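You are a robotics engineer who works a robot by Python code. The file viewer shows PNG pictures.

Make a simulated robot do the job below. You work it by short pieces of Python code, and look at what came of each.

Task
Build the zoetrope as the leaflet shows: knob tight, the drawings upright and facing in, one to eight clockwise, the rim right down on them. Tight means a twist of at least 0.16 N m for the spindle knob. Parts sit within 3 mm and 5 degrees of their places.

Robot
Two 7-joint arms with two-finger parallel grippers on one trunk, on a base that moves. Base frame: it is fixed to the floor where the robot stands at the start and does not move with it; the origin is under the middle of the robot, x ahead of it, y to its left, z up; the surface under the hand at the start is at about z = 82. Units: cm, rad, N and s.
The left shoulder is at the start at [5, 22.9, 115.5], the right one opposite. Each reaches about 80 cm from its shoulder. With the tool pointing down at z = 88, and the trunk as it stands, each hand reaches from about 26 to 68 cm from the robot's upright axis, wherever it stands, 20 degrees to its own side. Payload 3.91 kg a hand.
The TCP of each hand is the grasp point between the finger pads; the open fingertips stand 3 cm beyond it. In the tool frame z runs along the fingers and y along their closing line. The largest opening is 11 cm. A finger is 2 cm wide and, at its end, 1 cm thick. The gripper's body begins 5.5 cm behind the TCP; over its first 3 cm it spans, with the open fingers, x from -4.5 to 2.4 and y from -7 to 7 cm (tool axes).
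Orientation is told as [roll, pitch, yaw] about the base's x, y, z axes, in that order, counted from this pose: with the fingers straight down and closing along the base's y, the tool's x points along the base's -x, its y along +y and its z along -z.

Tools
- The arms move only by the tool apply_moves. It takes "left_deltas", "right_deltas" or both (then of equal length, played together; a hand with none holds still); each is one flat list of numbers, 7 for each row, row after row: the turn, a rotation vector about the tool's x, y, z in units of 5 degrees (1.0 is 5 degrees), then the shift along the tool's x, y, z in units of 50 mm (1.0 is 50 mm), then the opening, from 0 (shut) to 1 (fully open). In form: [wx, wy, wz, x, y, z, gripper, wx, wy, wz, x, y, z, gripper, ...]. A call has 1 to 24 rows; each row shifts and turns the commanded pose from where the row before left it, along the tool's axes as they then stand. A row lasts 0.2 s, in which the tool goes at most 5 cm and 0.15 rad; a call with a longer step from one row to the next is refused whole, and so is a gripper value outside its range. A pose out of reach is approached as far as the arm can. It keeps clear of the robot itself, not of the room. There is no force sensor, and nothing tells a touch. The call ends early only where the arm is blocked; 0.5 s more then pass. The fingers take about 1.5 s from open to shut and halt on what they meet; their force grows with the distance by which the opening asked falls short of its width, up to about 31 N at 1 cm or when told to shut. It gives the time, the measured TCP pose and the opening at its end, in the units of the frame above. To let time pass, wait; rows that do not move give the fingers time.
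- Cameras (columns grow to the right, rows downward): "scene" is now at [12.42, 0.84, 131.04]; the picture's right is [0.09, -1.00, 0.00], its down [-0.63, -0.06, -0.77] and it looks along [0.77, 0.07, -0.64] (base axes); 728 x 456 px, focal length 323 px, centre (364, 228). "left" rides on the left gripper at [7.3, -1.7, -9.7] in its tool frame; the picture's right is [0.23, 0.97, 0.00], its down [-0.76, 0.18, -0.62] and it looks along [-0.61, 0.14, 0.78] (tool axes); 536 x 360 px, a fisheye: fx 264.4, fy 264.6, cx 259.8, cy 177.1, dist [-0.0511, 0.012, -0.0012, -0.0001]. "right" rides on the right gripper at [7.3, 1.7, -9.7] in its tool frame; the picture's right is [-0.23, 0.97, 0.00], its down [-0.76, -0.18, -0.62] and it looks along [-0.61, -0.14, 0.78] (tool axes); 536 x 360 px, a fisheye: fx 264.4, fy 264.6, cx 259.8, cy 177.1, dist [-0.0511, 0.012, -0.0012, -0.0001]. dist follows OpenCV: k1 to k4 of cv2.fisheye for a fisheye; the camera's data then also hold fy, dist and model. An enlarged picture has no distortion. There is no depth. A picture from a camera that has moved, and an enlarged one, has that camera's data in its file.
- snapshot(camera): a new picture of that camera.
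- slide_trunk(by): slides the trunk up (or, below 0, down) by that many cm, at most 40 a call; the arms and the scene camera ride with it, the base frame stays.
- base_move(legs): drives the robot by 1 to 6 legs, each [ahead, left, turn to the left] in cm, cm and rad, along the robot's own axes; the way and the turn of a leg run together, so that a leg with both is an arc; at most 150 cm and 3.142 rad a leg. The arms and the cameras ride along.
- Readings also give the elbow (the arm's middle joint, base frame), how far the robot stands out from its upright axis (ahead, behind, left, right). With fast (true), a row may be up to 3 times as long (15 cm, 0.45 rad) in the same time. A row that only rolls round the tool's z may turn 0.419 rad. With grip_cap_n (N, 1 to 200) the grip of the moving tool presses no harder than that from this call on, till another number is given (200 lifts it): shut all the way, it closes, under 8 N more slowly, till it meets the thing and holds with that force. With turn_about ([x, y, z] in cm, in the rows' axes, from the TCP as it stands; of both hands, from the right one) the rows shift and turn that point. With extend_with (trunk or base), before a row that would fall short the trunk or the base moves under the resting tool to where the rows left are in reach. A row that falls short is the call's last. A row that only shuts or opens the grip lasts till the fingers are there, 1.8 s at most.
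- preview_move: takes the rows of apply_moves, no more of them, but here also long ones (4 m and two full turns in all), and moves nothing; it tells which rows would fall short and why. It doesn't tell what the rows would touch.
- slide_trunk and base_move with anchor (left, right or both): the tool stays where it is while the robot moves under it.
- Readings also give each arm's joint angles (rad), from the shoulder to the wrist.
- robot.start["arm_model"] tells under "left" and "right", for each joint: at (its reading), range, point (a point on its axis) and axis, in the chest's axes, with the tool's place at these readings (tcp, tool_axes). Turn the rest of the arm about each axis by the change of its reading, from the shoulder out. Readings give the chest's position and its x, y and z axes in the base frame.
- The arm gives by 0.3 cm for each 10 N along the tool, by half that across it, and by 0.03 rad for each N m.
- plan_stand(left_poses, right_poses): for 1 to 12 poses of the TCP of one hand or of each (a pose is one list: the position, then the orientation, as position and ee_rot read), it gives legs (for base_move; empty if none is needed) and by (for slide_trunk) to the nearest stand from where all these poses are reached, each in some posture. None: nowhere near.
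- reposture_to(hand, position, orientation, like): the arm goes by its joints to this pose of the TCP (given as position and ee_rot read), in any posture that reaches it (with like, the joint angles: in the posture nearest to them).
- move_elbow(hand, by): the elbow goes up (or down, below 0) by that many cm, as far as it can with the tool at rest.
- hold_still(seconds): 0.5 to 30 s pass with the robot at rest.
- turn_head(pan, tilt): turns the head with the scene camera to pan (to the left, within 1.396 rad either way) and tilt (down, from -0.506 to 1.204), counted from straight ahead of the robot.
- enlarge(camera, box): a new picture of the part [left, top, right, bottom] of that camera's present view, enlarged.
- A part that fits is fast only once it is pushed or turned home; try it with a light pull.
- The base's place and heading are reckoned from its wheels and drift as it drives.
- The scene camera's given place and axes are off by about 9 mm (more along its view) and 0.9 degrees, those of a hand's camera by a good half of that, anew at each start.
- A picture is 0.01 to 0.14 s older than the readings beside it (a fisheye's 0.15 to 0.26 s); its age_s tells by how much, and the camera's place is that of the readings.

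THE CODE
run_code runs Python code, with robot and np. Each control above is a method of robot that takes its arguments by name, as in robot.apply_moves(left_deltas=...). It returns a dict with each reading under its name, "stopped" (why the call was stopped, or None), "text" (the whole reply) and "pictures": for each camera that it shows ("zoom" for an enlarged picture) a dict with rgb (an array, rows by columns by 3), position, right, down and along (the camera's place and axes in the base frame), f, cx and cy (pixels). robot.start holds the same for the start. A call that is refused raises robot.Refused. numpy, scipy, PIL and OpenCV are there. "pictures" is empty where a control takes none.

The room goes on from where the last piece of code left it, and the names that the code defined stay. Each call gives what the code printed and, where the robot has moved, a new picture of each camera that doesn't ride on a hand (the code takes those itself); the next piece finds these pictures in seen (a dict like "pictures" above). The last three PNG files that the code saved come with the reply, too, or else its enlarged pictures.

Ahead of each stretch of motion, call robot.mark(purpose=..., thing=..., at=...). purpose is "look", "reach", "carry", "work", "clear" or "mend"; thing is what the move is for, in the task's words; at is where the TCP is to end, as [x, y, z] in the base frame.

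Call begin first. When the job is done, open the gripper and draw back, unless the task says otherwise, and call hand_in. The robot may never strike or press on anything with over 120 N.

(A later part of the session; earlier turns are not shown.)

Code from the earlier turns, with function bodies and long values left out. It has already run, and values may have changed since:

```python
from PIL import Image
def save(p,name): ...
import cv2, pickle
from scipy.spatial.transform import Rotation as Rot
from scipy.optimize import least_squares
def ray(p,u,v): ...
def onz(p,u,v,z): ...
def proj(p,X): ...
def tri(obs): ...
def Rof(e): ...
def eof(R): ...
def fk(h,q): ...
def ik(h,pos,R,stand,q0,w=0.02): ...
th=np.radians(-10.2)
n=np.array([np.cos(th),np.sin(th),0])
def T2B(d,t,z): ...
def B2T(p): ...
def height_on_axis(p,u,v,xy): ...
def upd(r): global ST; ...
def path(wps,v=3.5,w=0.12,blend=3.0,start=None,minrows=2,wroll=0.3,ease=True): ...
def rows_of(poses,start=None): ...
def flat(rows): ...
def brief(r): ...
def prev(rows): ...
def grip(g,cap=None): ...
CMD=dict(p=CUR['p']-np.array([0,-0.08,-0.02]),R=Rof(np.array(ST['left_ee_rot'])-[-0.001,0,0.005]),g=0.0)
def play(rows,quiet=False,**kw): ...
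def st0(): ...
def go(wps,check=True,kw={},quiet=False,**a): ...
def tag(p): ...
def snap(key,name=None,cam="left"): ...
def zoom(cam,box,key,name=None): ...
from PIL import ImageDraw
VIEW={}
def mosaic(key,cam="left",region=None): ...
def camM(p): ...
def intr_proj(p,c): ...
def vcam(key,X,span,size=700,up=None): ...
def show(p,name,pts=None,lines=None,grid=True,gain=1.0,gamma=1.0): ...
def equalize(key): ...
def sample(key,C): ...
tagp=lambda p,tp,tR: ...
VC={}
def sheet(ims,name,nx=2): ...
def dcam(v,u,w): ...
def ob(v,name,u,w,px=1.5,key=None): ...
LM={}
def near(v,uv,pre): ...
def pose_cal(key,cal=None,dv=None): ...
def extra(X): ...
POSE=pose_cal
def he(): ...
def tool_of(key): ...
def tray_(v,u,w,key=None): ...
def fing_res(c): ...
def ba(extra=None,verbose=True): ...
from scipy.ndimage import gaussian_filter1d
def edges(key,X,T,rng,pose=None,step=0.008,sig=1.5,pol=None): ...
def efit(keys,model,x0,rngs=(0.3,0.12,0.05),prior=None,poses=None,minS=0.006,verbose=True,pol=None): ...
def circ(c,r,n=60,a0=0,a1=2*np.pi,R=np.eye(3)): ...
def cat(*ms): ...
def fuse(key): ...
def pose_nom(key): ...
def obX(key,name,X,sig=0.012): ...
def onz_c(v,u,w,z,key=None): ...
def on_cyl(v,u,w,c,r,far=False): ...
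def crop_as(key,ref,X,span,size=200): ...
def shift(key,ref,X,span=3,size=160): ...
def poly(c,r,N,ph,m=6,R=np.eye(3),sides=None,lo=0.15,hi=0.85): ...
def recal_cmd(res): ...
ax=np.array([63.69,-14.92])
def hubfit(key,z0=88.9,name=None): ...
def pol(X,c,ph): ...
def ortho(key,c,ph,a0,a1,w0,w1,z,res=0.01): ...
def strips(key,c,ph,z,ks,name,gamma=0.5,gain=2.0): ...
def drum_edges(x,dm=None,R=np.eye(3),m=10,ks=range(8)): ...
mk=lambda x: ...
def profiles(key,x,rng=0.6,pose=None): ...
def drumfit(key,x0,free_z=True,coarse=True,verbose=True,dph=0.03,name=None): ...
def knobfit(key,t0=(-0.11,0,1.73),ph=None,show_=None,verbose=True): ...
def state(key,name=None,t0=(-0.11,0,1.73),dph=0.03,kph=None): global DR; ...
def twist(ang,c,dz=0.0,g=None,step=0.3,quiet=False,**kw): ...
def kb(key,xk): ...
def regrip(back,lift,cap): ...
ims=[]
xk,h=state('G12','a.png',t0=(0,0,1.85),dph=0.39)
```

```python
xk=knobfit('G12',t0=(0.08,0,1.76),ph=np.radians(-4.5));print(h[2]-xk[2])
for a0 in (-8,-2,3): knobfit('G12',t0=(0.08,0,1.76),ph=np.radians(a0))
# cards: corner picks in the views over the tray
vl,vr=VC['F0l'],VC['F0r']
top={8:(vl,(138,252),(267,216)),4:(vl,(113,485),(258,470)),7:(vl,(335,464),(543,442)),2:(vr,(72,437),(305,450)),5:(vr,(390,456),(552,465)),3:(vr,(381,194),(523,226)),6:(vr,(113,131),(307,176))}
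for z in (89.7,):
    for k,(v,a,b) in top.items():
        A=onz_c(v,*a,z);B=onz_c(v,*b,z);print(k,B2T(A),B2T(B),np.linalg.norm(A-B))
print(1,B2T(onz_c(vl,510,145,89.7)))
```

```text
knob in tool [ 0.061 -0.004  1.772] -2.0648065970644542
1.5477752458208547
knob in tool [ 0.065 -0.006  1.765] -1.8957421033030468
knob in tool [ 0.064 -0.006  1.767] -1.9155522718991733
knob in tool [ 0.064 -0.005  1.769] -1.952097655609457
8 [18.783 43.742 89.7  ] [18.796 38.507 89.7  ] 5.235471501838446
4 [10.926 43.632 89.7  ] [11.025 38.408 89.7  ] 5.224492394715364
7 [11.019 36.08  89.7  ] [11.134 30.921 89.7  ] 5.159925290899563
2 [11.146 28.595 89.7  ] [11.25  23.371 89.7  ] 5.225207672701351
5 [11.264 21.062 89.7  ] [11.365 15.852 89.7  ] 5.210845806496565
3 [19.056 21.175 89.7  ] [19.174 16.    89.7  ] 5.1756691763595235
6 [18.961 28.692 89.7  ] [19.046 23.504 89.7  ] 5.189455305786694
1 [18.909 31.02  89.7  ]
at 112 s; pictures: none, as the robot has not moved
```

```python
def box_edges(c,R,w,t,h,o,m=8,skip_bottom=True,vis_h=None):
    """card with top centre c; R columns: width dir, normal dir, down dir; edges visible from o"""
    oc=R.T@(o-c);P=[];T=[]
    vis={('x',1):oc[0]>w/2,('x',-1):oc[0]<-w/2,('y',1):oc[1]>t/2,('y',-1):oc[1]<-t/2}
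    u=np.linspace(0.08,0.92,m)[:,None]
    def add(a,b,mm=None):
        a=np.array(a,float);b=np.array(b,float);uu=u if mm is None else np.linspace(0.3,0.7,mm)[:,None];P.append(a*(1-uu)+b*uu);T.append(np.tile((b-a)/np.linalg.norm(b-a),(len(uu),1)))
    H=vis_h or h
    for sy in(1,-1): add([-w/2,sy*t/2,0],[w/2,sy*t/2,0])
    for sx in(1,-1):
        add([sx*w/2,-t/2,0],[sx*w/2,t/2,0],3)
        for sy in(1,-1):
            if vis[('x',sx)] or vis[('y',sy)]: add([sx*w/2,sy*t/2,0],[sx*w/2,sy*t/2,H])
    if not skip_bottom:
        for sy in(1,-1):
            if vis[('y',sy)]: add([-w/2,sy*t/2,h],[w/2,sy*t/2,h])
        for sx in(1,-1):
            if vis[('x',sx)]: add([sx*w/2,-t/2,h],[sx*w/2,t/2,h],4)
    return c+np.concatenate(P)@R.T,np.concatenate(T)@R.T
def cardR(yaw,lean=0,roll=0): return Rof([0,0,yaw])@Rot.from_rotvec([lean,roll,0]).as_matrix()
CT={1:(18.88,33.63),2:(11.2,25.98),3:(19.11,18.59),4:(10.98,41.02),5:(11.31,18.46),6:(19.0,26.1),7:(11.08,33.5),8:(18.79,41.12)}
YK=-0.1635-np.pi/2
for nm,uvD,v,uvF in [('redTR',(381,317),vl,(510,145)),('blueTR',(259,212),vr,(307,176)),('blueTL',(343,280),vr,(113,131)),('pinkTR',(566,473),vl,(267,216)),('orangeTR',(416,153),vr,(305,450))]:
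    A=np.zeros((3,3));b=np.zeros(3)
    for vv,uv in((VC['Dc'],uvD),(v,uvF)):
        o,M=POSE(vv['key']);w=M@dcam(vv,*uv);Q=np.eye(3)-np.outer(w,w);A+=Q;b+=Q@o
    print(nm,B2T(np.linalg.solve(A,b)))
ims=[]
for k in (2,7,3,8):
    c0=T2B(*CT[k],89.7);o=POSE('F0')[0]
    x=efit('F0',lambda x,key:box_edges(np.r_[x[:2],89.9],cardR(x[2],x[3]),x[4],x[5],7,o,vis_h=5.5),[*(c0[:2]+(o-c0)[:2]*0.014),YK,0,5.13,0.27],rngs=(0.12,0.06,0.04))
    ims.append(show(vcam('F0',c0-[0,0,1.5],8,450,up=n),None,lines=[box_edges(np.r_[x[:2],89.9],cardR(x[2],x[3]),x[4],x[5],7,o,m=30)[0]]))
sheet(ims,'a.png')
```

```text
redTR [18.571 30.866 90.253]
blueTR [18.7   23.644 90.231]
blueTL [18.533 28.68  90.292]
pinkTR [18.399 38.042 90.296]
orangeTR [11.184 23.506 90.189]
fit [61.189 15.436 -1.734 -0.001  5.15   0.251] inliers 38 / 38 rms 0.0035
fit [62.393 22.76  -1.733  0.001  5.147  0.257] inliers 46 / 46 rms 0.0045
Traceback (most recent call last):
  File "code69", line 31, in <module>
    x=efit('F0',lambda x,key:box_edges(np.r_[x[:2],89.9],cardR(x[2],x[3]),x[4],x[5],7,o,vis_h=5.5),[*(c0[:2]+(o-c0)[:2]*0.014),YK,0,5.13,0.27],rngs=(0.12,0.06,0.04))
  File "code33", line 26, in efit
    s=least_squares(f,x,loss='cauchy',f_scale=max(1.0,rg/0.05),x_scale='jac');x=s.x
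  File "code33", line 23, in f
    r.append((((c/dist[:,None]-D)*nn).sum(1)*dist/0.012)*(b>minS))
                ~~~~~~~~~~~~~~^~
ValueError: operands could not be broadcast together with shapes (54,3) (46,3)
at 112 s; pictures: none, as the robot has not moved
```

```python
CW,CTK,CH=5.02,0.25,7.5
def box_local(oc,w=None,t=None,h=None,m=8,bottom=False,H=None,far=True):
    w=w or CW;t=t or CTK;h=h or CH;H=H or h;P=[];T=[]
    vis={('x',1):oc[0]>CW/2,('x',-1):oc[0]<-CW/2,('y',1):oc[1]>CTK/2,('y',-1):oc[1]<-CTK/2}
    def add(a,b,mm=None):
        a=np.array(a,float);b=np.array(b,float);uu=(np.linspace(0.05,0.95,m) if mm is None else np.linspace(0.3,0.7,mm))[:,None];P.append(a*(1-uu)+b*uu);T.append(np.tile((b-a)/np.linalg.norm(b-a),(len(uu),1)))
    for sy in(1,-1): add([-w/2,sy*t/2,0],[w/2,sy*t/2,0])
    for sx in(1,-1):
        add([sx*w/2,-t/2,0],[sx*w/2,t/2,0],4)
        for sy in(1,-1):
            if vis[('x',sx)] or vis[('y',sy)]: add([sx*w/2,sy*t/2,0],[sx*w/2,sy*t/2,H])
    if bottom:
        for sy in(1,-1):
            if vis[('y',sy)]: add([-w/2,sy*t/2,h],[w/2,sy*t/2,h])
        for sx in(1,-1):
            if vis[('x',sx)]: add([sx*w/2,-t/2,h],[sx*w/2,t/2,h],5)
    return np.concatenate(P),np.concatenate(T)
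def place(PT,c,R): return c+PT[0]@R.T,PT[1]@R.T
CARD={};ims=[];o=POSE('F0')[0];ZT=90.24
for k in range(1,9):
    c0=T2B(*CT[k],89.7);c0=c0+(o-c0)*(ZT-89.7)/(o[2]-89.7);oc=cardR(YK).T@(o-c0)
    m=lambda x,key,mm=8:place(box_local(oc,x[4],x[5],H=6,m=mm),np.r_[x[:2],ZT],cardR(x[2],x[3]))
    x=efit('F0',m,[*c0[:2],YK,0,5.02,0.25],rngs=(0.1,0.06,0.04),prior=lambda x:[(x[4]-5.02)/0.03,(x[5]-0.25)/0.02])
    CARD[k]=x;ims.append(show(vcam('F0',c0-[0,0,1.5],8,300,up=n),None,lines=[m(x,0,30)[0]],grid=False))
sheet(ims,'a.png',nx=4)
for k in CARD: print(k,B2T(np.r_[CARD[k][:2],ZT]))
```

```text
fit [69.745 21.476 -1.728  0.026  5.154  0.247] inliers 29 / 50 rms 0.0082
fit [61.133 15.504 -1.734 -0.001  5.027  0.246] inliers 42 / 42 rms 0.0035
fit [67.385  7.165 -1.731 -0.003  5.001  0.252] inliers 50 / 50 rms 0.004
fit [63.477 29.798 -1.734  0.002  5.031  0.249] inliers 49 / 50 rms 0.0037
fit [59.963  8.373 -1.732  0.001  5.008  0.248] inliers 49 / 50 rms 0.003
fit [68.566 14.291 -1.736 -0.003  5.022  0.245] inliers 36 / 42 rms 0.0051
fit [62.309 22.654 -1.733  0.001  5.024  0.251] inliers 50 / 50 rms 0.0044
fit [70.903 28.571 -1.735 -0.     5.045  0.254] inliers 50 / 50 rms 0.0036
1 [18.54  33.487 90.24 ]
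2 [11.122 26.084 90.24 ]
3 [18.752 18.984 90.24 ]
4 [10.897 40.568 90.24 ]
5 [11.233 18.859 90.24 ]
6 [18.651 26.207 90.24 ]
7 [11.012 33.33  90.24 ]
8 [18.423 40.676 90.24 ]
at 112 s; pictures: a.png
```

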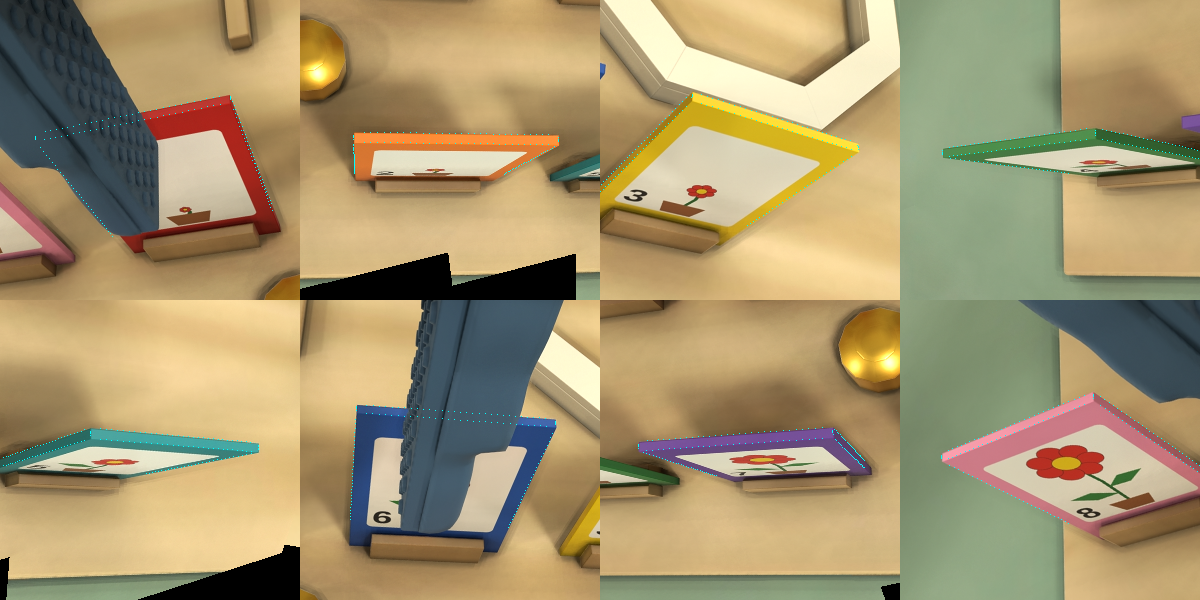

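```python
CW=5.01;CARD[1][:2]=(CARD[6][:2]+CARD[8][:2])/2
YK=-1.734
CP={k:np.r_[CARD[k][:2],ZT] for k in CARD}
def cardfit(key,x0,bottom=False,rngs=(0.2,0.08,0.04),name=None,pri=(0.5,0.3,0.3,0.03,0.03,0.05),H=None,verbose=True):
    """pose of the card's top centre in the tool frame: xyz and rotation vector"""
    p,R=tool_of(key);oc=he()[0]-np.array(x0[:3]);x0=np.array(x0,float)
    def PT(m):
        P,T=box_local(oc,bottom=bottom,m=m,H=H or (CH if bottom else 6.3))
        # drop what the fingers hide
        Q=P+x0[:3];hp=he()[0];g=VIEW[key]['full']['gw']/2;keep=np.ones(len(P),bool)
        for s in np.linspace(0.3,1.0,60):
            Y=hp+(Q-hp)*s;keep&=~((abs(Y[:,0])<1.12)&(Y[:,2]<3.1)&(abs(Y[:,1])>g-0.12)&(abs(Y[:,1])<g+2.3))
        return P[keep],T[keep]
    L=PT(16);mod=lambda x,k,L=L:place(L,p+R@x[:3],R@Rot.from_rotvec(x[3:]).as_matrix())
    x=efit(key,mod,x0,rngs=rngs,prior=lambda x:(x-x0)/np.array(pri),verbose=verbose,minS=0.004)
    if name: show(vcam(key,p+R@(x[:3]+[0.8,0,3.5]),9),name,lines=[mod(x,0,PT(50))[0]],gamma=0.8)
    return x
robot.mark(purpose="clear",thing="spindle knob",at=[63.65,-14.94,96.0])
play([[0,0,0,0,0,-0.35/5,0.0]],quiet=True)
grip(0.33)
Rp=Rof([0,0,YK]);k=1
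robot.mark(purpose="reach",thing="drawing 1",at=[float(x) for x in CP[k]])
p0=CMD['p']
go([(p0+[0,0,5.5],None,0.33),(CP[k]+[0,0,7],Rp,0.2),(CP[k],Rp,0.2,2.0)],v=4,blend=2)
mosaic('P1',region=[170,0,350,230]);mosaic('SP1','scene',region=[300,225,422,320])
p,R=tool_of('P1');x=cardfit('P1',np.r_[R.T@(CP[k]-p),0,0,0],name='a.png')
DS=drumfit('SP1',[63.9,-14.92,87.8,-0.18],dph=0.06,name='b.png')
```

```text
t 113.1 pos [63.61, -14.93, 92.03] rot [0.0, 0.0, -1.44] grip 3.65 q [1.133, 1.082, -1.171, 1.876, 1.381, -1.637, 0.089] elbow [60.47, 14.8, 109.43] chest [11.5, -5.94, 115.52]  
   cmd [ 63.651 -14.943  91.96 ] res [-0.041  0.013  0.07   0.    -0.     0.007]
t 116.8 pos [69.55, 21.43, 90.5] rot [0.001, 0.004, -1.728] grip 2.21 q [1.122, 1.995, -1.515, 1.778, 1.679, -1.187, -1.178] elbow [44.73, 34.23, 120.49] chest [11.51, -5.94, 115.48]  
   cmd [69.734 21.431 90.24 ] res [-0.184 -0.001  0.26   0.004 -0.002  0.006]
fit [ 1.349 -0.236 -1.838  0.03   0.251 -0.067] inliers 58 / 94 rms 0.0119
fit [ 63.927 -14.909  87.81   -0.176] inliers 350 / 400 rms 0.0125
at 117 s; pictures: scene, a.png, b.png
```

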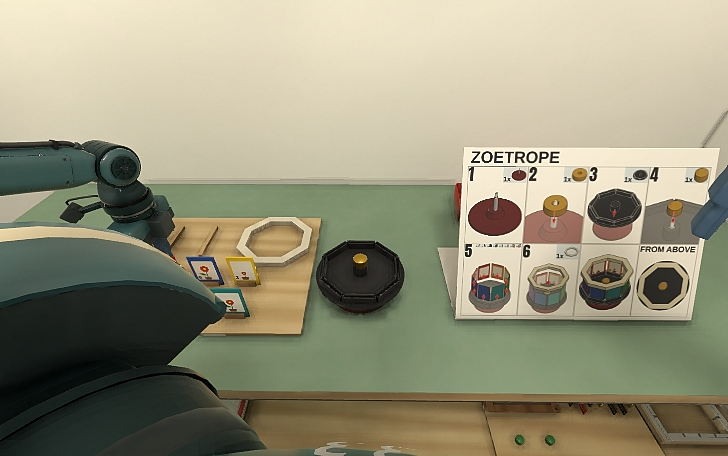

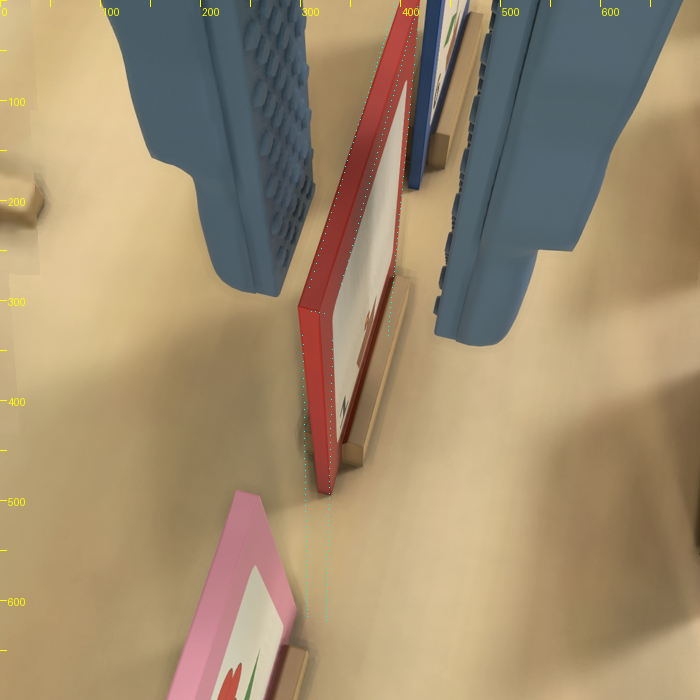

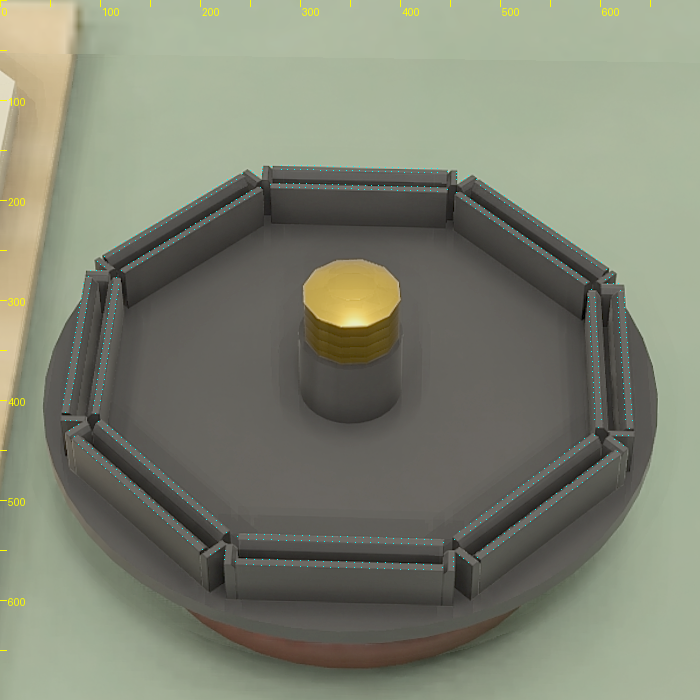

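```python
def chrom(I): return I/(I.sum(-1,keepdims=True)+15)
def sil_local(m=14,bottom=True,H=None,sy=1):
    """outline of a card seen from +x, from the -sy face and from above: points, tangents, outward hints"""
    w,t,h=CW,CTK,CH;H=H or h;E=[]
    def add(a,b,out,mm=None):
        a=np.array(a,float);b=np.array(b,float);uu=(np.linspace(0.04,0.96,m) if mm is None else np.linspace(0.25,0.75,mm))[:,None]
        E.append((a*(1-uu)+b*uu,np.tile((b-a)/np.linalg.norm(b-a),(len(uu),1)),np.tile(out,(len(uu),1))))
    add([-w/2,sy*t/2,0],[w/2,sy*t/2,0],[0,sy,0]);add([w/2,sy*t/2,0],[w/2,sy*t/2,h*0.99],[0,sy,0])
    add([w/2,-t/2,h],[w/2,t/2,h],[0,0,1],8);add([-w/2,-t/2,0],[-w/2,t/2,0],[-1,0,0],8)
    add([-w/2,-sy*t/2,0],[-w/2,-sy*t/2,H],[0,-sy,0])
    if bottom: add([-w/2,-sy*t/2,h],[w/2,-sy*t/2,h],[0,-sy,0])
    return [np.concatenate([e[i] for e in E]) for i in range(3)]
def cardfit(key,x0,bottom=False,rngs=(0.3,0.12,0.05),name=None,pri=(0.4,0.3,0.3,0.02,0.02,0.03),H=None,verbose=True,ref=None,tip=True):
    p,R=tool_of(key);hp,hR=he();x0=np.array(x0,float);x=x0.copy();g=VIEW[key]['full']['gw']/2
    def PT(m):
        P,T,O=sil_local(m,bottom,H or (CH if bottom else 6.2));Q=P+x0[:3];keep=np.ones(len(P),bool)
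        for s in np.linspace(0.3,1.0,60):
            Y=hp+(Q-hp)*s;keep&=~((abs(Y[:,0])<1.15)&(Y[:,2]<3.15)&(abs(Y[:,1])>g-0.15)&(abs(Y[:,1])<g+2.3))
        if not tip: keep&=P[:,2]<CH-1.8
        return P[keep],T[keep],O[keep]
    P,T,O=PT(16)
    def cam(x,P=P): Rr=Rot.from_rotvec(x[3:]).as_matrix();return (x[:3]+P@Rr.T-hp)@hR
    if ref is None:
        S=np.array([[a,b,0] for a in np.linspace(1.3,2.3,6) for b in np.linspace(-0.4,0.4,21)]);I=sample(key,cam(x,S));c=chrom(I)
        ref=c[np.argsort(np.linalg.norm(c-CREF[CURCARD],axis=1))[:20]].mean(0)
    for rg in rngs:
        c=cam(x);dist=np.linalg.norm(c,axis=1);d=c/dist[:,None];nn=np.cross(d,T@hR);nn/=np.linalg.norm(nn,axis=1)[:,None];nn*=np.sign((nn*(O@hR)).sum(1))[:,None]
        step=max(0.008,rg/25);s=np.arange(-rg-3*step,rg+3*step,step);I=sample(key,(c[:,None]+s[None,:,None]*nn[:,None]).reshape(-1,3)).reshape(len(P),len(s),3)
        sg=np.minimum(np.linalg.norm(chrom(I)-ref,axis=2),0.3);G=gaussian_filter1d(sg,1.5,axis=1,order=1);G[:,:3]=0;G[:,-3:]=0
        if rg<0.06:
            G=np.linalg.norm(gaussian_filter1d(I,1.5,axis=1,order=1),axis=2)/255*(gaussian_filter1d(sg,3,axis=1,order=1)>0);G[:,:3]=0;G[:,-3:]=0
        j=G.argmax(1);i=np.arange(len(P));a,b,e=G[i,j-1],G[i,j],G[i,np.minimum(j+1,len(s)-1)];off=s[j]+step*0.5*(a-e)/np.where(abs(a-2*b+e)>1e-9,a-2*b+e,-1)
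        D=c+off[:,None]*nn;D/=np.linalg.norm(D,axis=1)[:,None];ok=b>0.003
        def f(x):
            c=cam(x);ds=np.linalg.norm(c,axis=1);return np.r_[((c/ds[:,None]-D)*nn).sum(1)*ds/0.012*ok,(x-x0)/np.array(pri)]
        sol=least_squares(f,x,loss='cauchy',f_scale=max(1,rg/0.06),x_scale='jac');x=sol.x
    res=sol.fun[:len(P)]*0.012;inl=ok&(abs(res)<0.025)
    if verbose: print('card in tool',x,'inl',inl.sum(),'/',len(P),'rms',np.sqrt(np.mean(res[inl]**2)).round(4))
    if name: show(vcam(key,p+R@(x[:3]+[0.6,0,2.5]),10),name,lines=[p+(x[:3]+PT(50)[0]@Rot.from_rotvec(x[3:]).as_matrix().T)@R.T],gamma=0.8)
    return x
CREF={};o,M=POSE('F0')
for k in range(1,9):
    I=sample('F0',(CP[k]+np.outer(np.linspace(-2.2,-0.5,9),Rp[:,0])-o)@M) if k!=6 else sample('F0',(CP[k]+np.outer(np.linspace(1.6,2.3,9),Rp[:,0])-o)@M)
    CREF[k]=np.median(chrom(I),0);print(k,CREF[k])
CURCARD=1
x=cardfit('P1',np.r_[R.T@(CP[1]-p),0,0,0],name='a.png')
```

```text
1 [0.611 0.185 0.158]
2 [0.549 0.298 0.123]
3 [0.474 0.399 0.101]
4 [0.254 0.454 0.245]
5 [0.167 0.403 0.394]
6 [0.191 0.29  0.47 ]
7 [0.323 0.219 0.417]
8 [0.422 0.263 0.288]
card in tool [-0.063  0.177  0.206  0.002 -0.001  0.004] inl 62 / 64 rms 0.0015
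at 117 s; pictures: a.png
```

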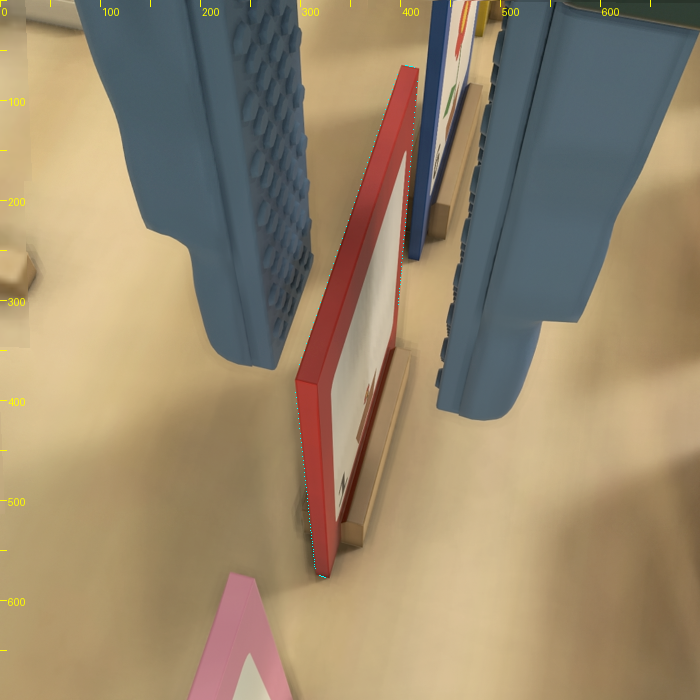

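```python
SR=7.035;AX=np.array([63.68,-14.92]);ZW=87.92;PH=-0.177
def slot(k,ph=None,c=None,z=None):
    ph=(PH if ph is None else ph)+np.pi/4*(2-k);c=AX if c is None else c
    return np.r_[np.array(c[:2])+SR*np.array([np.cos(ph),np.sin(ph)]),ZW if z is None else z],ph-np.pi/2
def take(x):
    q=CMD['p']+CMD['R']@[x[0],x[1],x[2]];Q=CMD['R']@Rot.from_rotvec([0,0,x[5]]).as_matrix()
    go([(q,Q,0.12)],v=1.0,quiet=True,check=False);return grip(0.0)
def carry(k,zc,yaw=None,mid=None):
    S,y=slot(k);y=y if yaw is None else yaw;Rh=Rof([0,0,y]);p0=CMD['p'];y0=eof(CMD['R'])[2];hov=S+[0,0,CH+0.7]
    robot.mark(purpose="carry",thing=f"drawing {k}",at=[float(v) for v in S+[0,0,CH-1.3]])
    a=p0+[0,0,1.5];b=np.r_[p0[:2],max(99.3,zc-1.5)];c=np.r_[hov[:2],zc]
    dy=(y-y0+np.pi)%(2*np.pi)-np.pi if mid is None else mid
    wps=[(a,None,0,1.2),(b,None,0,3.5),((b+c)/2+[0,0,0.7],Rof([0,0,y0+dy/2]),0),(c,Rh,0),(hov,Rh,0,2.0)]
    return go(wps,v=4,w=0.14,blend=1.2)
def check(k,key,name='a.png',x0=(0,0,0,0,0,0),dph=0.04):
    """held card against its slot, both from one picture"""
    global PH
    mosaic(key,region=[60,0,460,250]);p,R=tool_of(key)
    xc=cardfit(key,x0,bottom=True,rngs=(0.2,0.1,0.05))
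    xd=drumfit(key,[*AX,ZW,PH],dph=dph);PH=xd[3]
    S,y=slot(k,xd[3],xd[:2],xd[2]);Rk_=R@Rot.from_rotvec(xc[3:]).as_matrix();Bt=p+R@xc[:3]+Rk_@[0,0,CH]
    Rsl=Rof([0,0,y]);e=Rsl.T@(Bt-S);rv=Rot.from_matrix(Rsl.T@Rk_).as_rotvec()
    print('card foot minus slot (along, outward, down)',e,'tilt',rv)
    if name:
        show(vcam(key,S+[0,0,2.0],12),name,gamma=0.6,lines=[drum_edges(xd,m=25)[0],p+(xc[:3]+sil_local(40)[0]@Rot.from_rotvec(xc[3:]).as_matrix().T)@R.T])
    return dict(e=e,rv=rv,Rsl=Rsl,xc=xc,xd=xd)
take(x)
carry(1,99.8)
c1=check(1,'H1')
mosaic('SH1','scene',region=[290,200,420,330]);show(vcam('SH1',slot(1)[0]+[0,0,1],11),'b.png',gamma=0.6)
```

```text
t 118.3 pos [69.68, 21.4, 90.23] rot [0.001, 0.002, -1.734] grip 0.15 q [1.121, 1.988, -1.517, 1.772, 1.679, -1.187, -1.183] elbow [44.82, 33.89, 120.35] chest [11.49, -5.94, 115.48]  
   cmd [69.899 21.34  90.034] res [-0.219  0.06   0.196  0.002 -0.001  0.004]
t 121.8 pos [69.38, -10.99, 96.24] rot [-0.004, 0.003, -0.959] grip 0.15 q [1.15, 1.168, -1.051, 1.752, 1.436, -1.73, 0.356] elbow [59.97, 17.44, 110.76] chest [11.5, -5.94, 115.46]  
   cmd [ 69.453 -10.899  96.12 ] res [-0.073 -0.091  0.12   0.     0.005  0.003]
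card in tool [-0.073  0.01  -0.042  0.001 -0.001  0.001] inl 39 / 39 rms 0.0019
fit [ 63.696 -14.891  87.721  -0.175] inliers 349 / 400 rms 0.0107
card foot minus slot (along, outward, down) [-0.102 -0.088 -1.023] tilt [0.002 0.002 0.001]
at 122 s; pictures: scene, a.png, b.png
```

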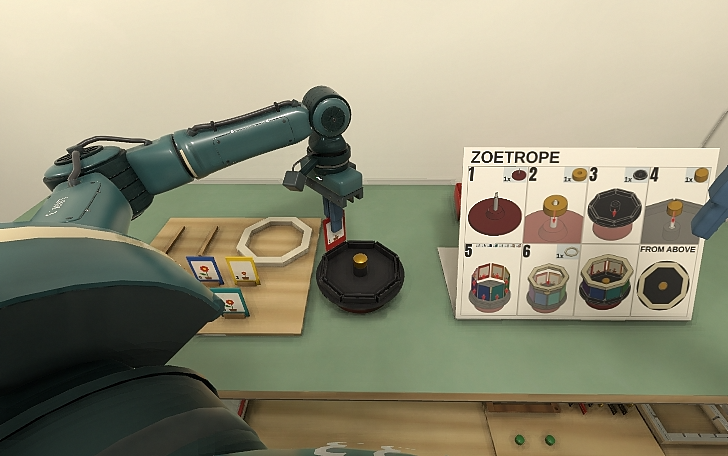

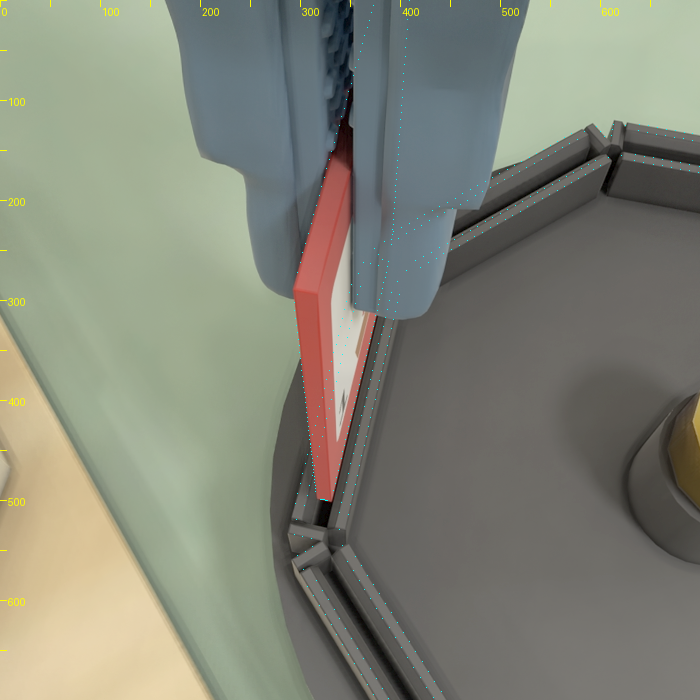

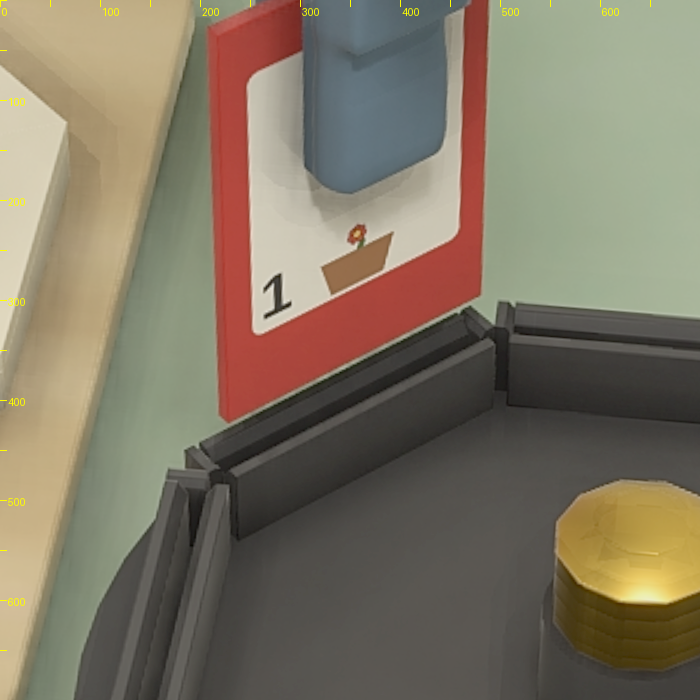

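```python
xs=drumfit('SH1',[63.92,-14.91,87.8,PH]);vs=vcam('SH1',slot(1)[0]+[0,0,1],11)
S,y=slot(1,xs[3],xs[:2],xs[2]);Rsl=Rof([0,0,y])
for h_ in (0.85,1.02):
    print(h_,[Rsl.T@(onz_c(vs,*uv,S[2]+h_)-S) for uv in [(227,422),(482,294)]])
print('expected',[np.array([sx*2.505,-0.125,0])+c1['e'] for sx in (1,-1)])
```

```text
fit [ 63.924 -14.908  87.807  -0.176] inliers 356 / 400 rms 0.0127
0.85 [array([ 2.49 , -0.153, -0.85 ]), array([-2.545, -0.177, -0.85 ])]
1.02 [array([ 2.595, -0.304, -1.02 ]), array([-2.42 , -0.328, -1.02 ])]
expected [array([ 2.403, -0.213, -1.023]), array([-2.607, -0.213, -1.023])]
at 122 s; pictures: none, as the robot has not moved
```

```python
def insert(k,c,e=None,press=0.25):
    e=c['e'] if e is None else np.array(e);Rs_=c['Rsl'];q=CMD['p']-Rs_@[e[0],e[1],0];Q=CMD['R']@Rot.from_rotvec([0,0,-c['rv'][2]]).as_matrix();h=-e[2]
    robot.mark(purpose="work",thing=f"drawing {k}",at=[float(v) for v in q-[0,0,h+1.3]])
    return go([(q-[0,0,0.35],Q,0,0.4),(q-[0,0,h+1.3+press],Q,0,0.5)],v=0.5,blend=0.1)
insert(1,c1,[-0.05,-0.08,-0.95])
def seated(k,key,c,name='a.png'):
    global PH
    mosaic(key,region=[60,0,460,250]);VIEW[key]['full']['contact']=True;p,R=tool_of(key)
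    xc=cardfit(key,c['xc'],bottom=False,rngs=(0.15,0.08,0.05),tip=False,H=5.5,pri=(0.03,0.1,0.3,0.01,0.005,0.01))
    xd=drumfit(key,[*AX,ZW,PH],dph=0.04);PH=xd[3]
    S,y=slot(k,xd[3],xd[:2],xd[2]);Rk_=R@Rot.from_rotvec(xc[3:]).as_matrix();Bt=p+R@xc[:3]+Rk_@[0,0,CH]
    Rsl=Rof([0,0,y]);e=Rsl.T@(Bt-S);rv=Rot.from_matrix(Rsl.T@Rk_).as_rotvec()
    print('card foot minus slot mouth (along, outward, down)',e,'tilt',rv)
    if name: show(vcam(key,S+[0,0,2.0],12),name,gamma=0.6,lines=[drum_edges(xd,m=25)[0],p+(xc[:3]+sil_local(40)[0]@Rot.from_rotvec(xc[3:]).as_matrix().T)@R.T])
    return dict(e=e,rv=rv,Rsl=Rsl,xc=xc,xd=xd)
s1=seated(1,'I1',c1)
mosaic('SI1','scene',region=[290,200,420,330]);show(vcam('SI1',slot(1)[0]+[0,0,1],11),'b.png',gamma=0.6);drumfit('SI1',[63.92,-14.91,87.8,PH])
```

```text
t 123.7 pos [69.55, -10.8, 93.84] rot [-0.006, 0.002, -0.959] grip 0.15 q [1.103, 1.168, -1.065, 1.747, 1.412, -1.67, 0.349] elbow [60.11, 17.61, 110.19] chest [11.46, -5.94, 115.47]  
   cmd [ 69.49  -10.812  93.62 ] res [ 0.06   0.012  0.22  -0.002  0.006  0.003]
card in tool [-0.073  0.01  -0.045  0.002 -0.001  0.001] inl 15 / 16 rms 0.0008
fit [ 63.622 -14.996  87.992  -0.163] inliers 234 / 400 rms 0.013
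card foot minus slot mouth (along, outward, down) [-0.116  0.118  1.558] tilt [ 0.006 -0.     0.013]
fit [ 64.117 -14.837  87.77   -0.162] inliers 192 / 400 rms 0.0126
at 124 s; pictures: scene, a.png, b.png
```

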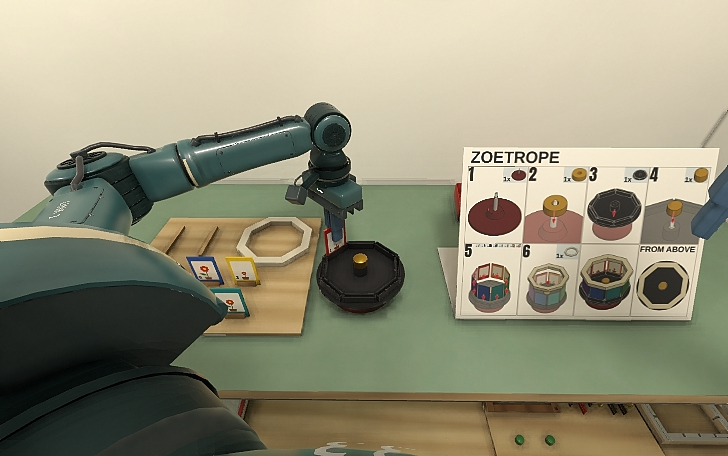

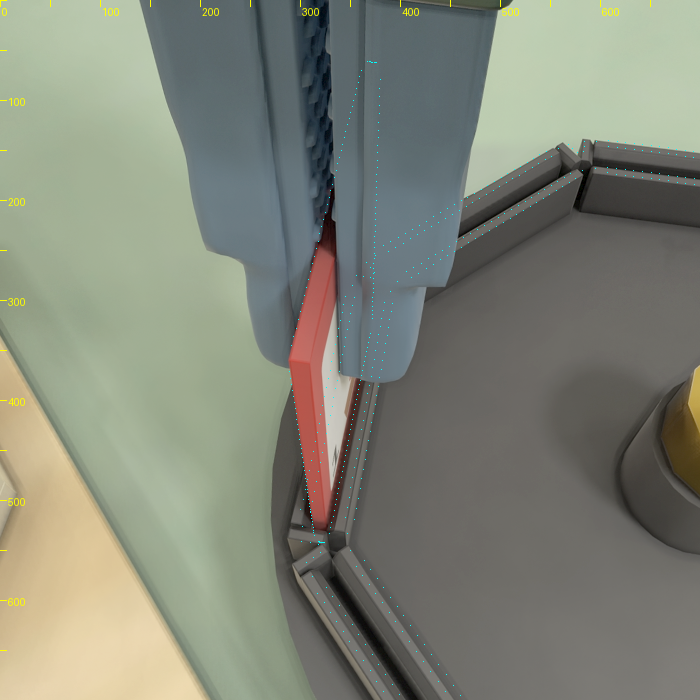

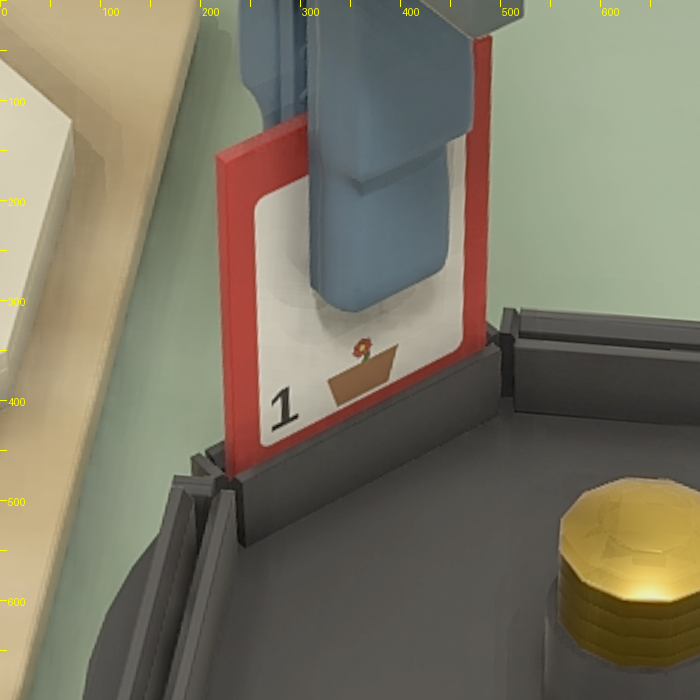

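```python
def drumfit6(key,x0,dph=0.04,verbose=True):
    x=drumfit(key,x0,dph=dph,verbose=False)
    mod=lambda y,k:drum_edges(y,R=Rot.from_rotvec([y[4],y[5],0]).as_matrix())
    y=efit(key,mod,np.r_[x,0,0],rngs=(0.08,0.06,0.05,0.04),minS=0.002,verbose=verbose,prior=lambda y:y[4:]/0.01)
    return y
def rel(k,key,xc,xd):
    p,R=tool_of(key);Rt=Rot.from_rotvec([xd[4],xd[5],0]).as_matrix();S0_,y=slot(k,xd[3],[0,0],0.0);S=xd[:3]+Rt@S0_;Rsl=Rt@Rof([0,0,y])
    Rk_=R@Rot.from_rotvec(xc[3:]).as_matrix();Bt=p+R@xc[:3]+Rk_@[0,0,CH]
    return Rsl.T@(Bt-S),Rot.from_matrix(Rsl.T@Rk_).as_rotvec(),Rsl,S
xd=drumfit6('I1',[*AX,ZW,PH]);print(rel(1,'I1',s1['xc'],xd)[:2])
xd=drumfit6('H1',[*AX,ZW,PH]);print(rel(1,'H1',c1['xc'],xd)[:2])
drumfit6('SI1',[63.92,-14.91,87.8,PH]);drumfit6('SH1',[63.92,-14.91,87.8,PH]);
for k in ('G2','G9','G12'): drumfit6(k,[*AX,ZW,-0.19],dph=0.06)
print(shift('SI1','SH1',[57.5,-14,82.5],6),shift('SI1','SH1',LM['tfr']))
```

```text
fit [ 63.636 -14.982  87.985  -0.165  -0.003   0.002] inliers 247 / 402 rms 0.0126
(array([-0.103,  0.105,  1.526]), array([0.002, 0.001, 0.011]))
fit [ 63.702 -14.891  87.729  -0.176   0.001   0.001] inliers 343 / 402 rms 0.0102
(array([-0.094, -0.093, -1.018]), array([0.002, 0.   , 0.   ]))
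fit [ 63.622 -14.819  88.256  -0.165  -0.002   0.022] inliers 254 / 402 rms 0.0139
fit [ 63.875 -14.901  87.859  -0.176   0.001   0.004] inliers 374 / 402 rms 0.0114
fit [ 63.649 -14.966  87.938  -0.164  -0.004   0.002] inliers 329 / 402 rms 0.0093
fit [ 63.718 -14.9    87.906  -0.211   0.005   0.002] inliers 349 / 402 rms 0.0105
fit [ 63.627 -14.925  87.843  -0.178   0.002   0.001] inliers 349 / 402 rms 0.0105
(array([-0.033, -0.044], dtype=float32), 0.99) (array([-0.055,  0.009], dtype=float32), 0.81)
at 124 s; pictures: none, as the robot has not moved
```

```python
def drumfit6(key,x0,dph=0.04,verbose=True,tdir=None,tmax=0.06,name=None):
    """tdir: azimuth toward which the drum may dip"""
    x=np.r_[np.array(x0[:4],float),0,0];mod=lambda y,k=0:drum_edges(y,R=Rot.from_rotvec([y[4],y[5],0]).as_matrix())
    c,nn,s,g,o,M=profiles(key,x);i=np.arange(len(c));dist=np.linalg.norm(c,axis=1)
    def off(y):
        c2=(mod(y)[0]-o)@M;return (c2*nn).sum(1)*dist/np.linalg.norm(c2,axis=1)
    J=np.stack([(off(x+np.eye(6)[k]*1e-3)-off(x))/1e-3 for k in range(6)],1);g2=gaussian_filter1d(g,1.5,axis=1);gr=np.arange(-0.3,0.301,0.05)
    G4=np.array(np.meshgrid(gr,gr,gr,np.arange(-dph,dph+1e-9,0.008))).reshape(4,-1).T;B4=(G4@J[:,:4].T-s[0])/0.015;best=(-1,None)
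    for tl in (np.arange(-tmax,tmax+1e-9,0.01) if tdir is not None else [0]):
        w=tl*np.array([-np.sin(tdir or 0),np.cos(tdir or 0)]);idx=np.clip(np.round(B4+(J[:,4:]@w)/0.015).astype(int),0,len(s)-1);sc=g2[i[None],idx].sum(1)
        if sc.max()>best[0]: best=(sc.max(),np.r_[G4[sc.argmax()],w])
    x=x+best[1];x1=x.copy()
    y=efit(key,mod,x,rngs=(0.06,0.05,0.04),minS=0.002,verbose=verbose,prior=lambda y:(y[4:]-x1[4:])/0.01)
    if name: show(vcam(key,y[:3],19),name,gamma=0.55,lines=[drum_edges(y,m=25,R=Rot.from_rotvec([y[4],y[5],0]).as_matrix())[0]])
    return y
az1=PH+np.pi/4
xd=drumfit6('I1',[*AX,ZW,PH],tdir=az1,name='a.png');print(rel(1,'I1',s1['xc'],xd)[:2])
drumfit6('SI1',[63.92,-14.91,87.8,PH],tdir=az1,name='b.png');
```

```text
fit [ 63.719 -14.906  87.977  -0.176  -0.014   0.017] inliers 349 / 402 rms 0.0105
(array([-0.044,  0.021,  1.389]), array([-0.016,  0.001,  0.001]))
fit [ 63.882 -14.916  87.897  -0.176  -0.019   0.028] inliers 355 / 402 rms 0.0108
at 124 s; pictures: a.png, b.png
```

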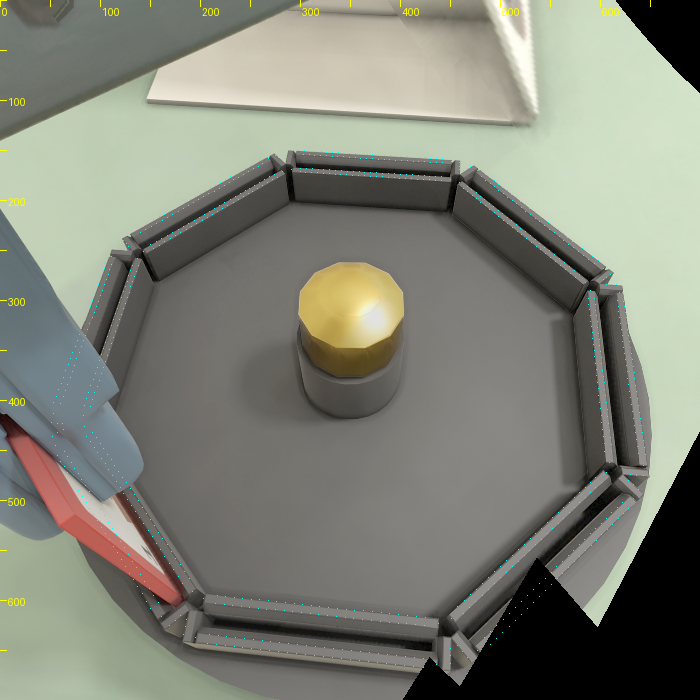

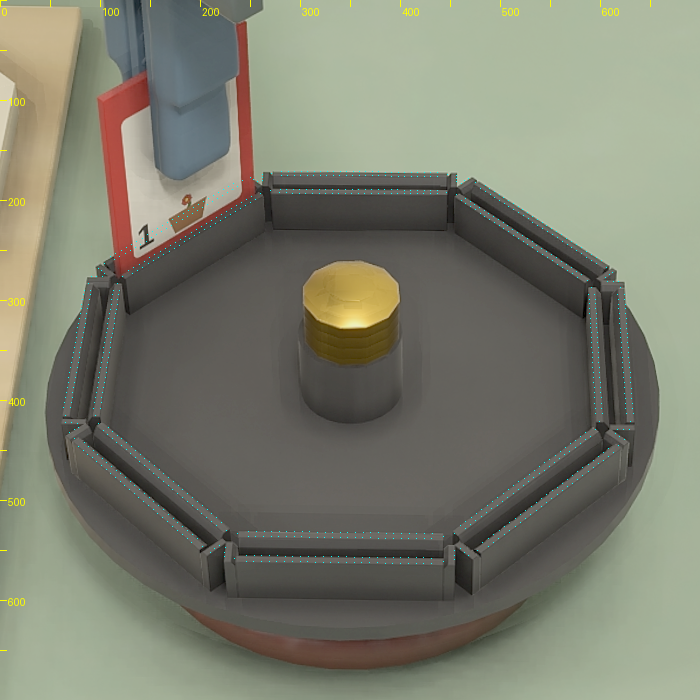

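```python
go([(CMD['p']+[0,0,0.6],None,0)],v=0.3)
def seated(k,key,c,name=None,verbose=True):
    global PH
    mosaic(key,region=[60,0,460,250]);VIEW[key]['full']['contact']=True;p,R=tool_of(key)
    xc=cardfit(key,c['xc'],bottom=False,rngs=(0.15,0.08,0.05),tip=False,H=5.5,pri=(0.03,0.1,0.3,0.01,0.005,0.01))
    xd=drumfit6(key,[*AX,ZW,PH],tdir=PH+np.pi/4*(2-k));PH=xd[3];e,rv,Rsl,S=rel(k,key,xc,xd)
    print('card foot minus slot mouth (along, outward, down)',e,'tilt',rv)
    if name: show(vcam(key,S+[0,0,2.0],12),name,gamma=0.6,lines=[drum_edges(xd,m=25,R=Rot.from_rotvec([xd[4],xd[5],0]).as_matrix())[0],p+(xc[:3]+sil_local(40)[0]@Rot.from_rotvec(xc[3:]).as_matrix().T)@R.T])
    return dict(e=e,rv=rv,Rsl=Rsl,xc=xc,xd=xd)
s=seated(1,'J1',c1,'a.png')
mosaic('SJ1','scene',region=[290,200,420,330]);show(vcam('SJ1',slot(1)[0]+[0,0,1],11),'b.png',gamma=0.6);drumfit6('SJ1',[63.92,-14.91,87.8,PH],tdir=az1);
```

```text
t 124.7 pos [69.55, -10.88, 94.18] rot [-0.009, 0.004, -0.963] grip 0.15 q [1.108, 1.169, -1.059, 1.744, 1.421, -1.679, 0.344] elbow [59.95, 17.48, 110.31] chest [11.49, -5.96, 115.46]  
   cmd [ 69.49  -10.812  94.22 ] res [ 0.06  -0.068 -0.04  -0.002  0.01  -0.001]
card in tool [-0.073  0.011 -0.045  0.004 -0.001  0.001] inl 16 / 16 rms 0.0041
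fit [ 63.669 -14.957  88.035  -0.175   0.005   0.001] inliers 349 / 402 rms 0.0104
card foot minus slot mouth (along, outward, down) [-0.048  0.011  1.285] tilt [ 0.014 -0.001  0.002]
fit [ 63.899 -14.913  87.863  -0.176   0.005   0.   ] inliers 354 / 402 rms 0.0109
at 125 s; pictures: scene, a.png, b.png
```

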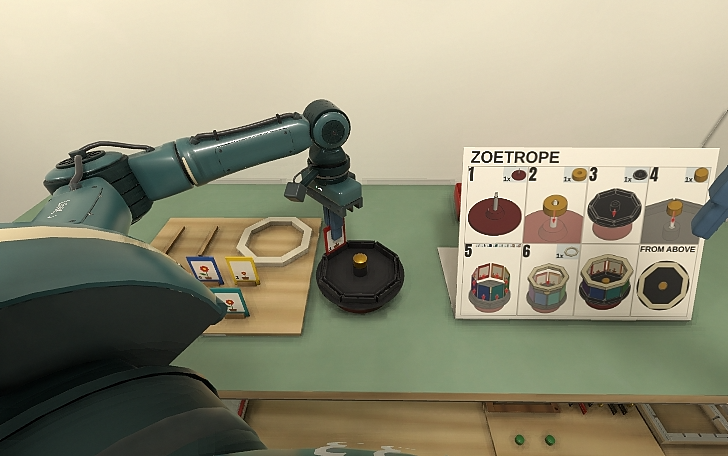

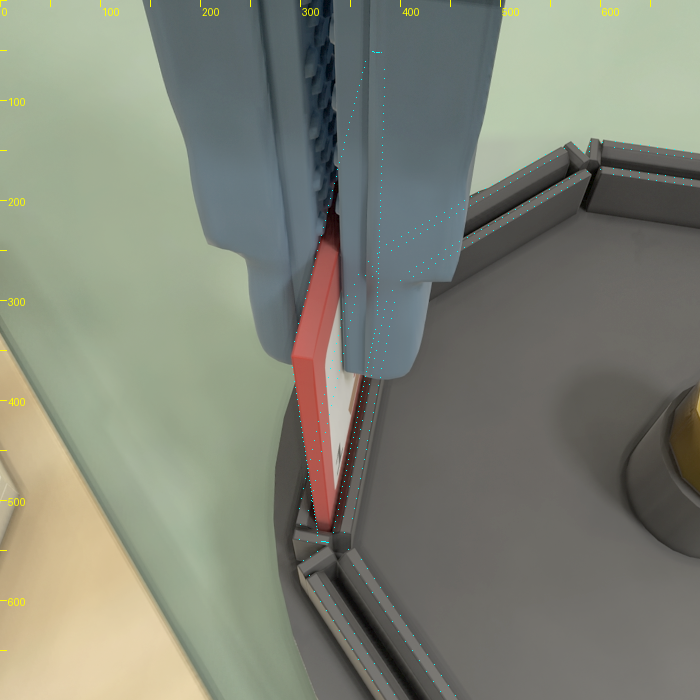

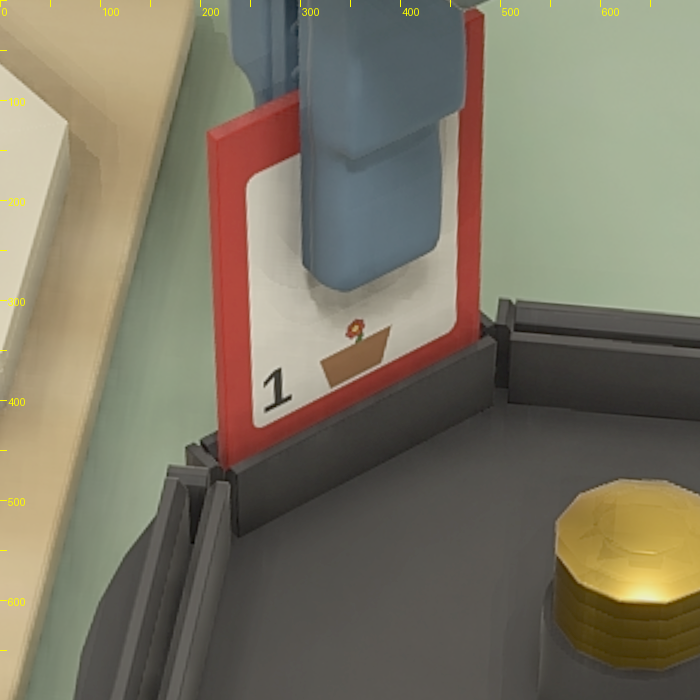

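```python
go([(CMD['p']-[0,0,0.38],None,0)],v=0.3,quiet=True)
def leave_and_reach(k,knext,zc=99.0,yaw=None,mid=None):
    global CURCARD
    robot.mark(purpose="clear",thing=f"drawing {k}",at=[float(v) for v in CMD['p']+[0,0,5]])
    grip(0.17);p0=CMD['p'];y0=eof(CMD['R'])[2];y=YK if yaw is None else yaw;Rn=Rof([0,0,y]);dy=(y-y0+np.pi)%(2*np.pi)-np.pi if mid is None else mid
    robot.mark(purpose="reach",thing=f"drawing {knext}",at=[float(v) for v in CP[knext]])
    a=np.r_[p0[:2],zc];b=CP[knext]+[0,0,7.0];m=(a+b)/2;m[2]=zc+0.3
    go([(a,None,0.17,2.5),(m,Rof([0,0,y0+dy/2]),0.2),(b,Rn,0.2),(CP[knext],Rn,0.2,2.0)],v=4,w=0.14,blend=1.0)
    CURCARD=knext;key=f'P{knext}';mosaic(key,region=[170,0,350,230]);mosaic('S'+key,'scene',region=[290,180,420,330])
    p,R=tool_of(key);x=cardfit(key,np.r_[R.T@(CP[knext]-p),0,0,0],name='a.png')
    show(vcam('S'+key,[*AX,89.5],21),'b.png',gamma=0.7)
    return x
x=leave_and_reach(1,2)
DS=drumfit6('SP2',[63.9,-14.92,87.8,PH],dph=0.06)
```

```text
t 126.1 pos [69.65, -10.71, 93.98] rot [0.004, 0.004, -0.961] grip 1.88 q [1.103, 1.171, -1.063, 1.749, 1.407, -1.676, 0.347] elbow [59.65, 17.81, 110.2] chest [11.5, -5.94, 115.46]  
   cmd [ 69.49  -10.812  93.84 ] res [ 0.16   0.102  0.14   0.006 -0.001  0.001]
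t 129.5 pos [61.03, 15.69, 90.28] rot [0.001, 0.004, -1.731] grip 2.17 q [1.1, 2.101, -1.529, 2.185, 1.552, -1.138, -0.855] elbow [41.9, 35.46, 121.93] chest [11.5, -5.94, 115.48]  
   cmd [61.133 15.504 90.24 ] res [-0.103  0.186  0.04   0.004 -0.002  0.003]
card in tool [-0.193  0.183  0.051  0.001  0.001  0.002] inl 60 / 64 rms 0.0018
fit [ 63.874 -14.907  87.875  -0.176   0.001   0.004] inliers 352 / 402 rms 0.0105
at 130 s; pictures: scene, a.png, b.png
```

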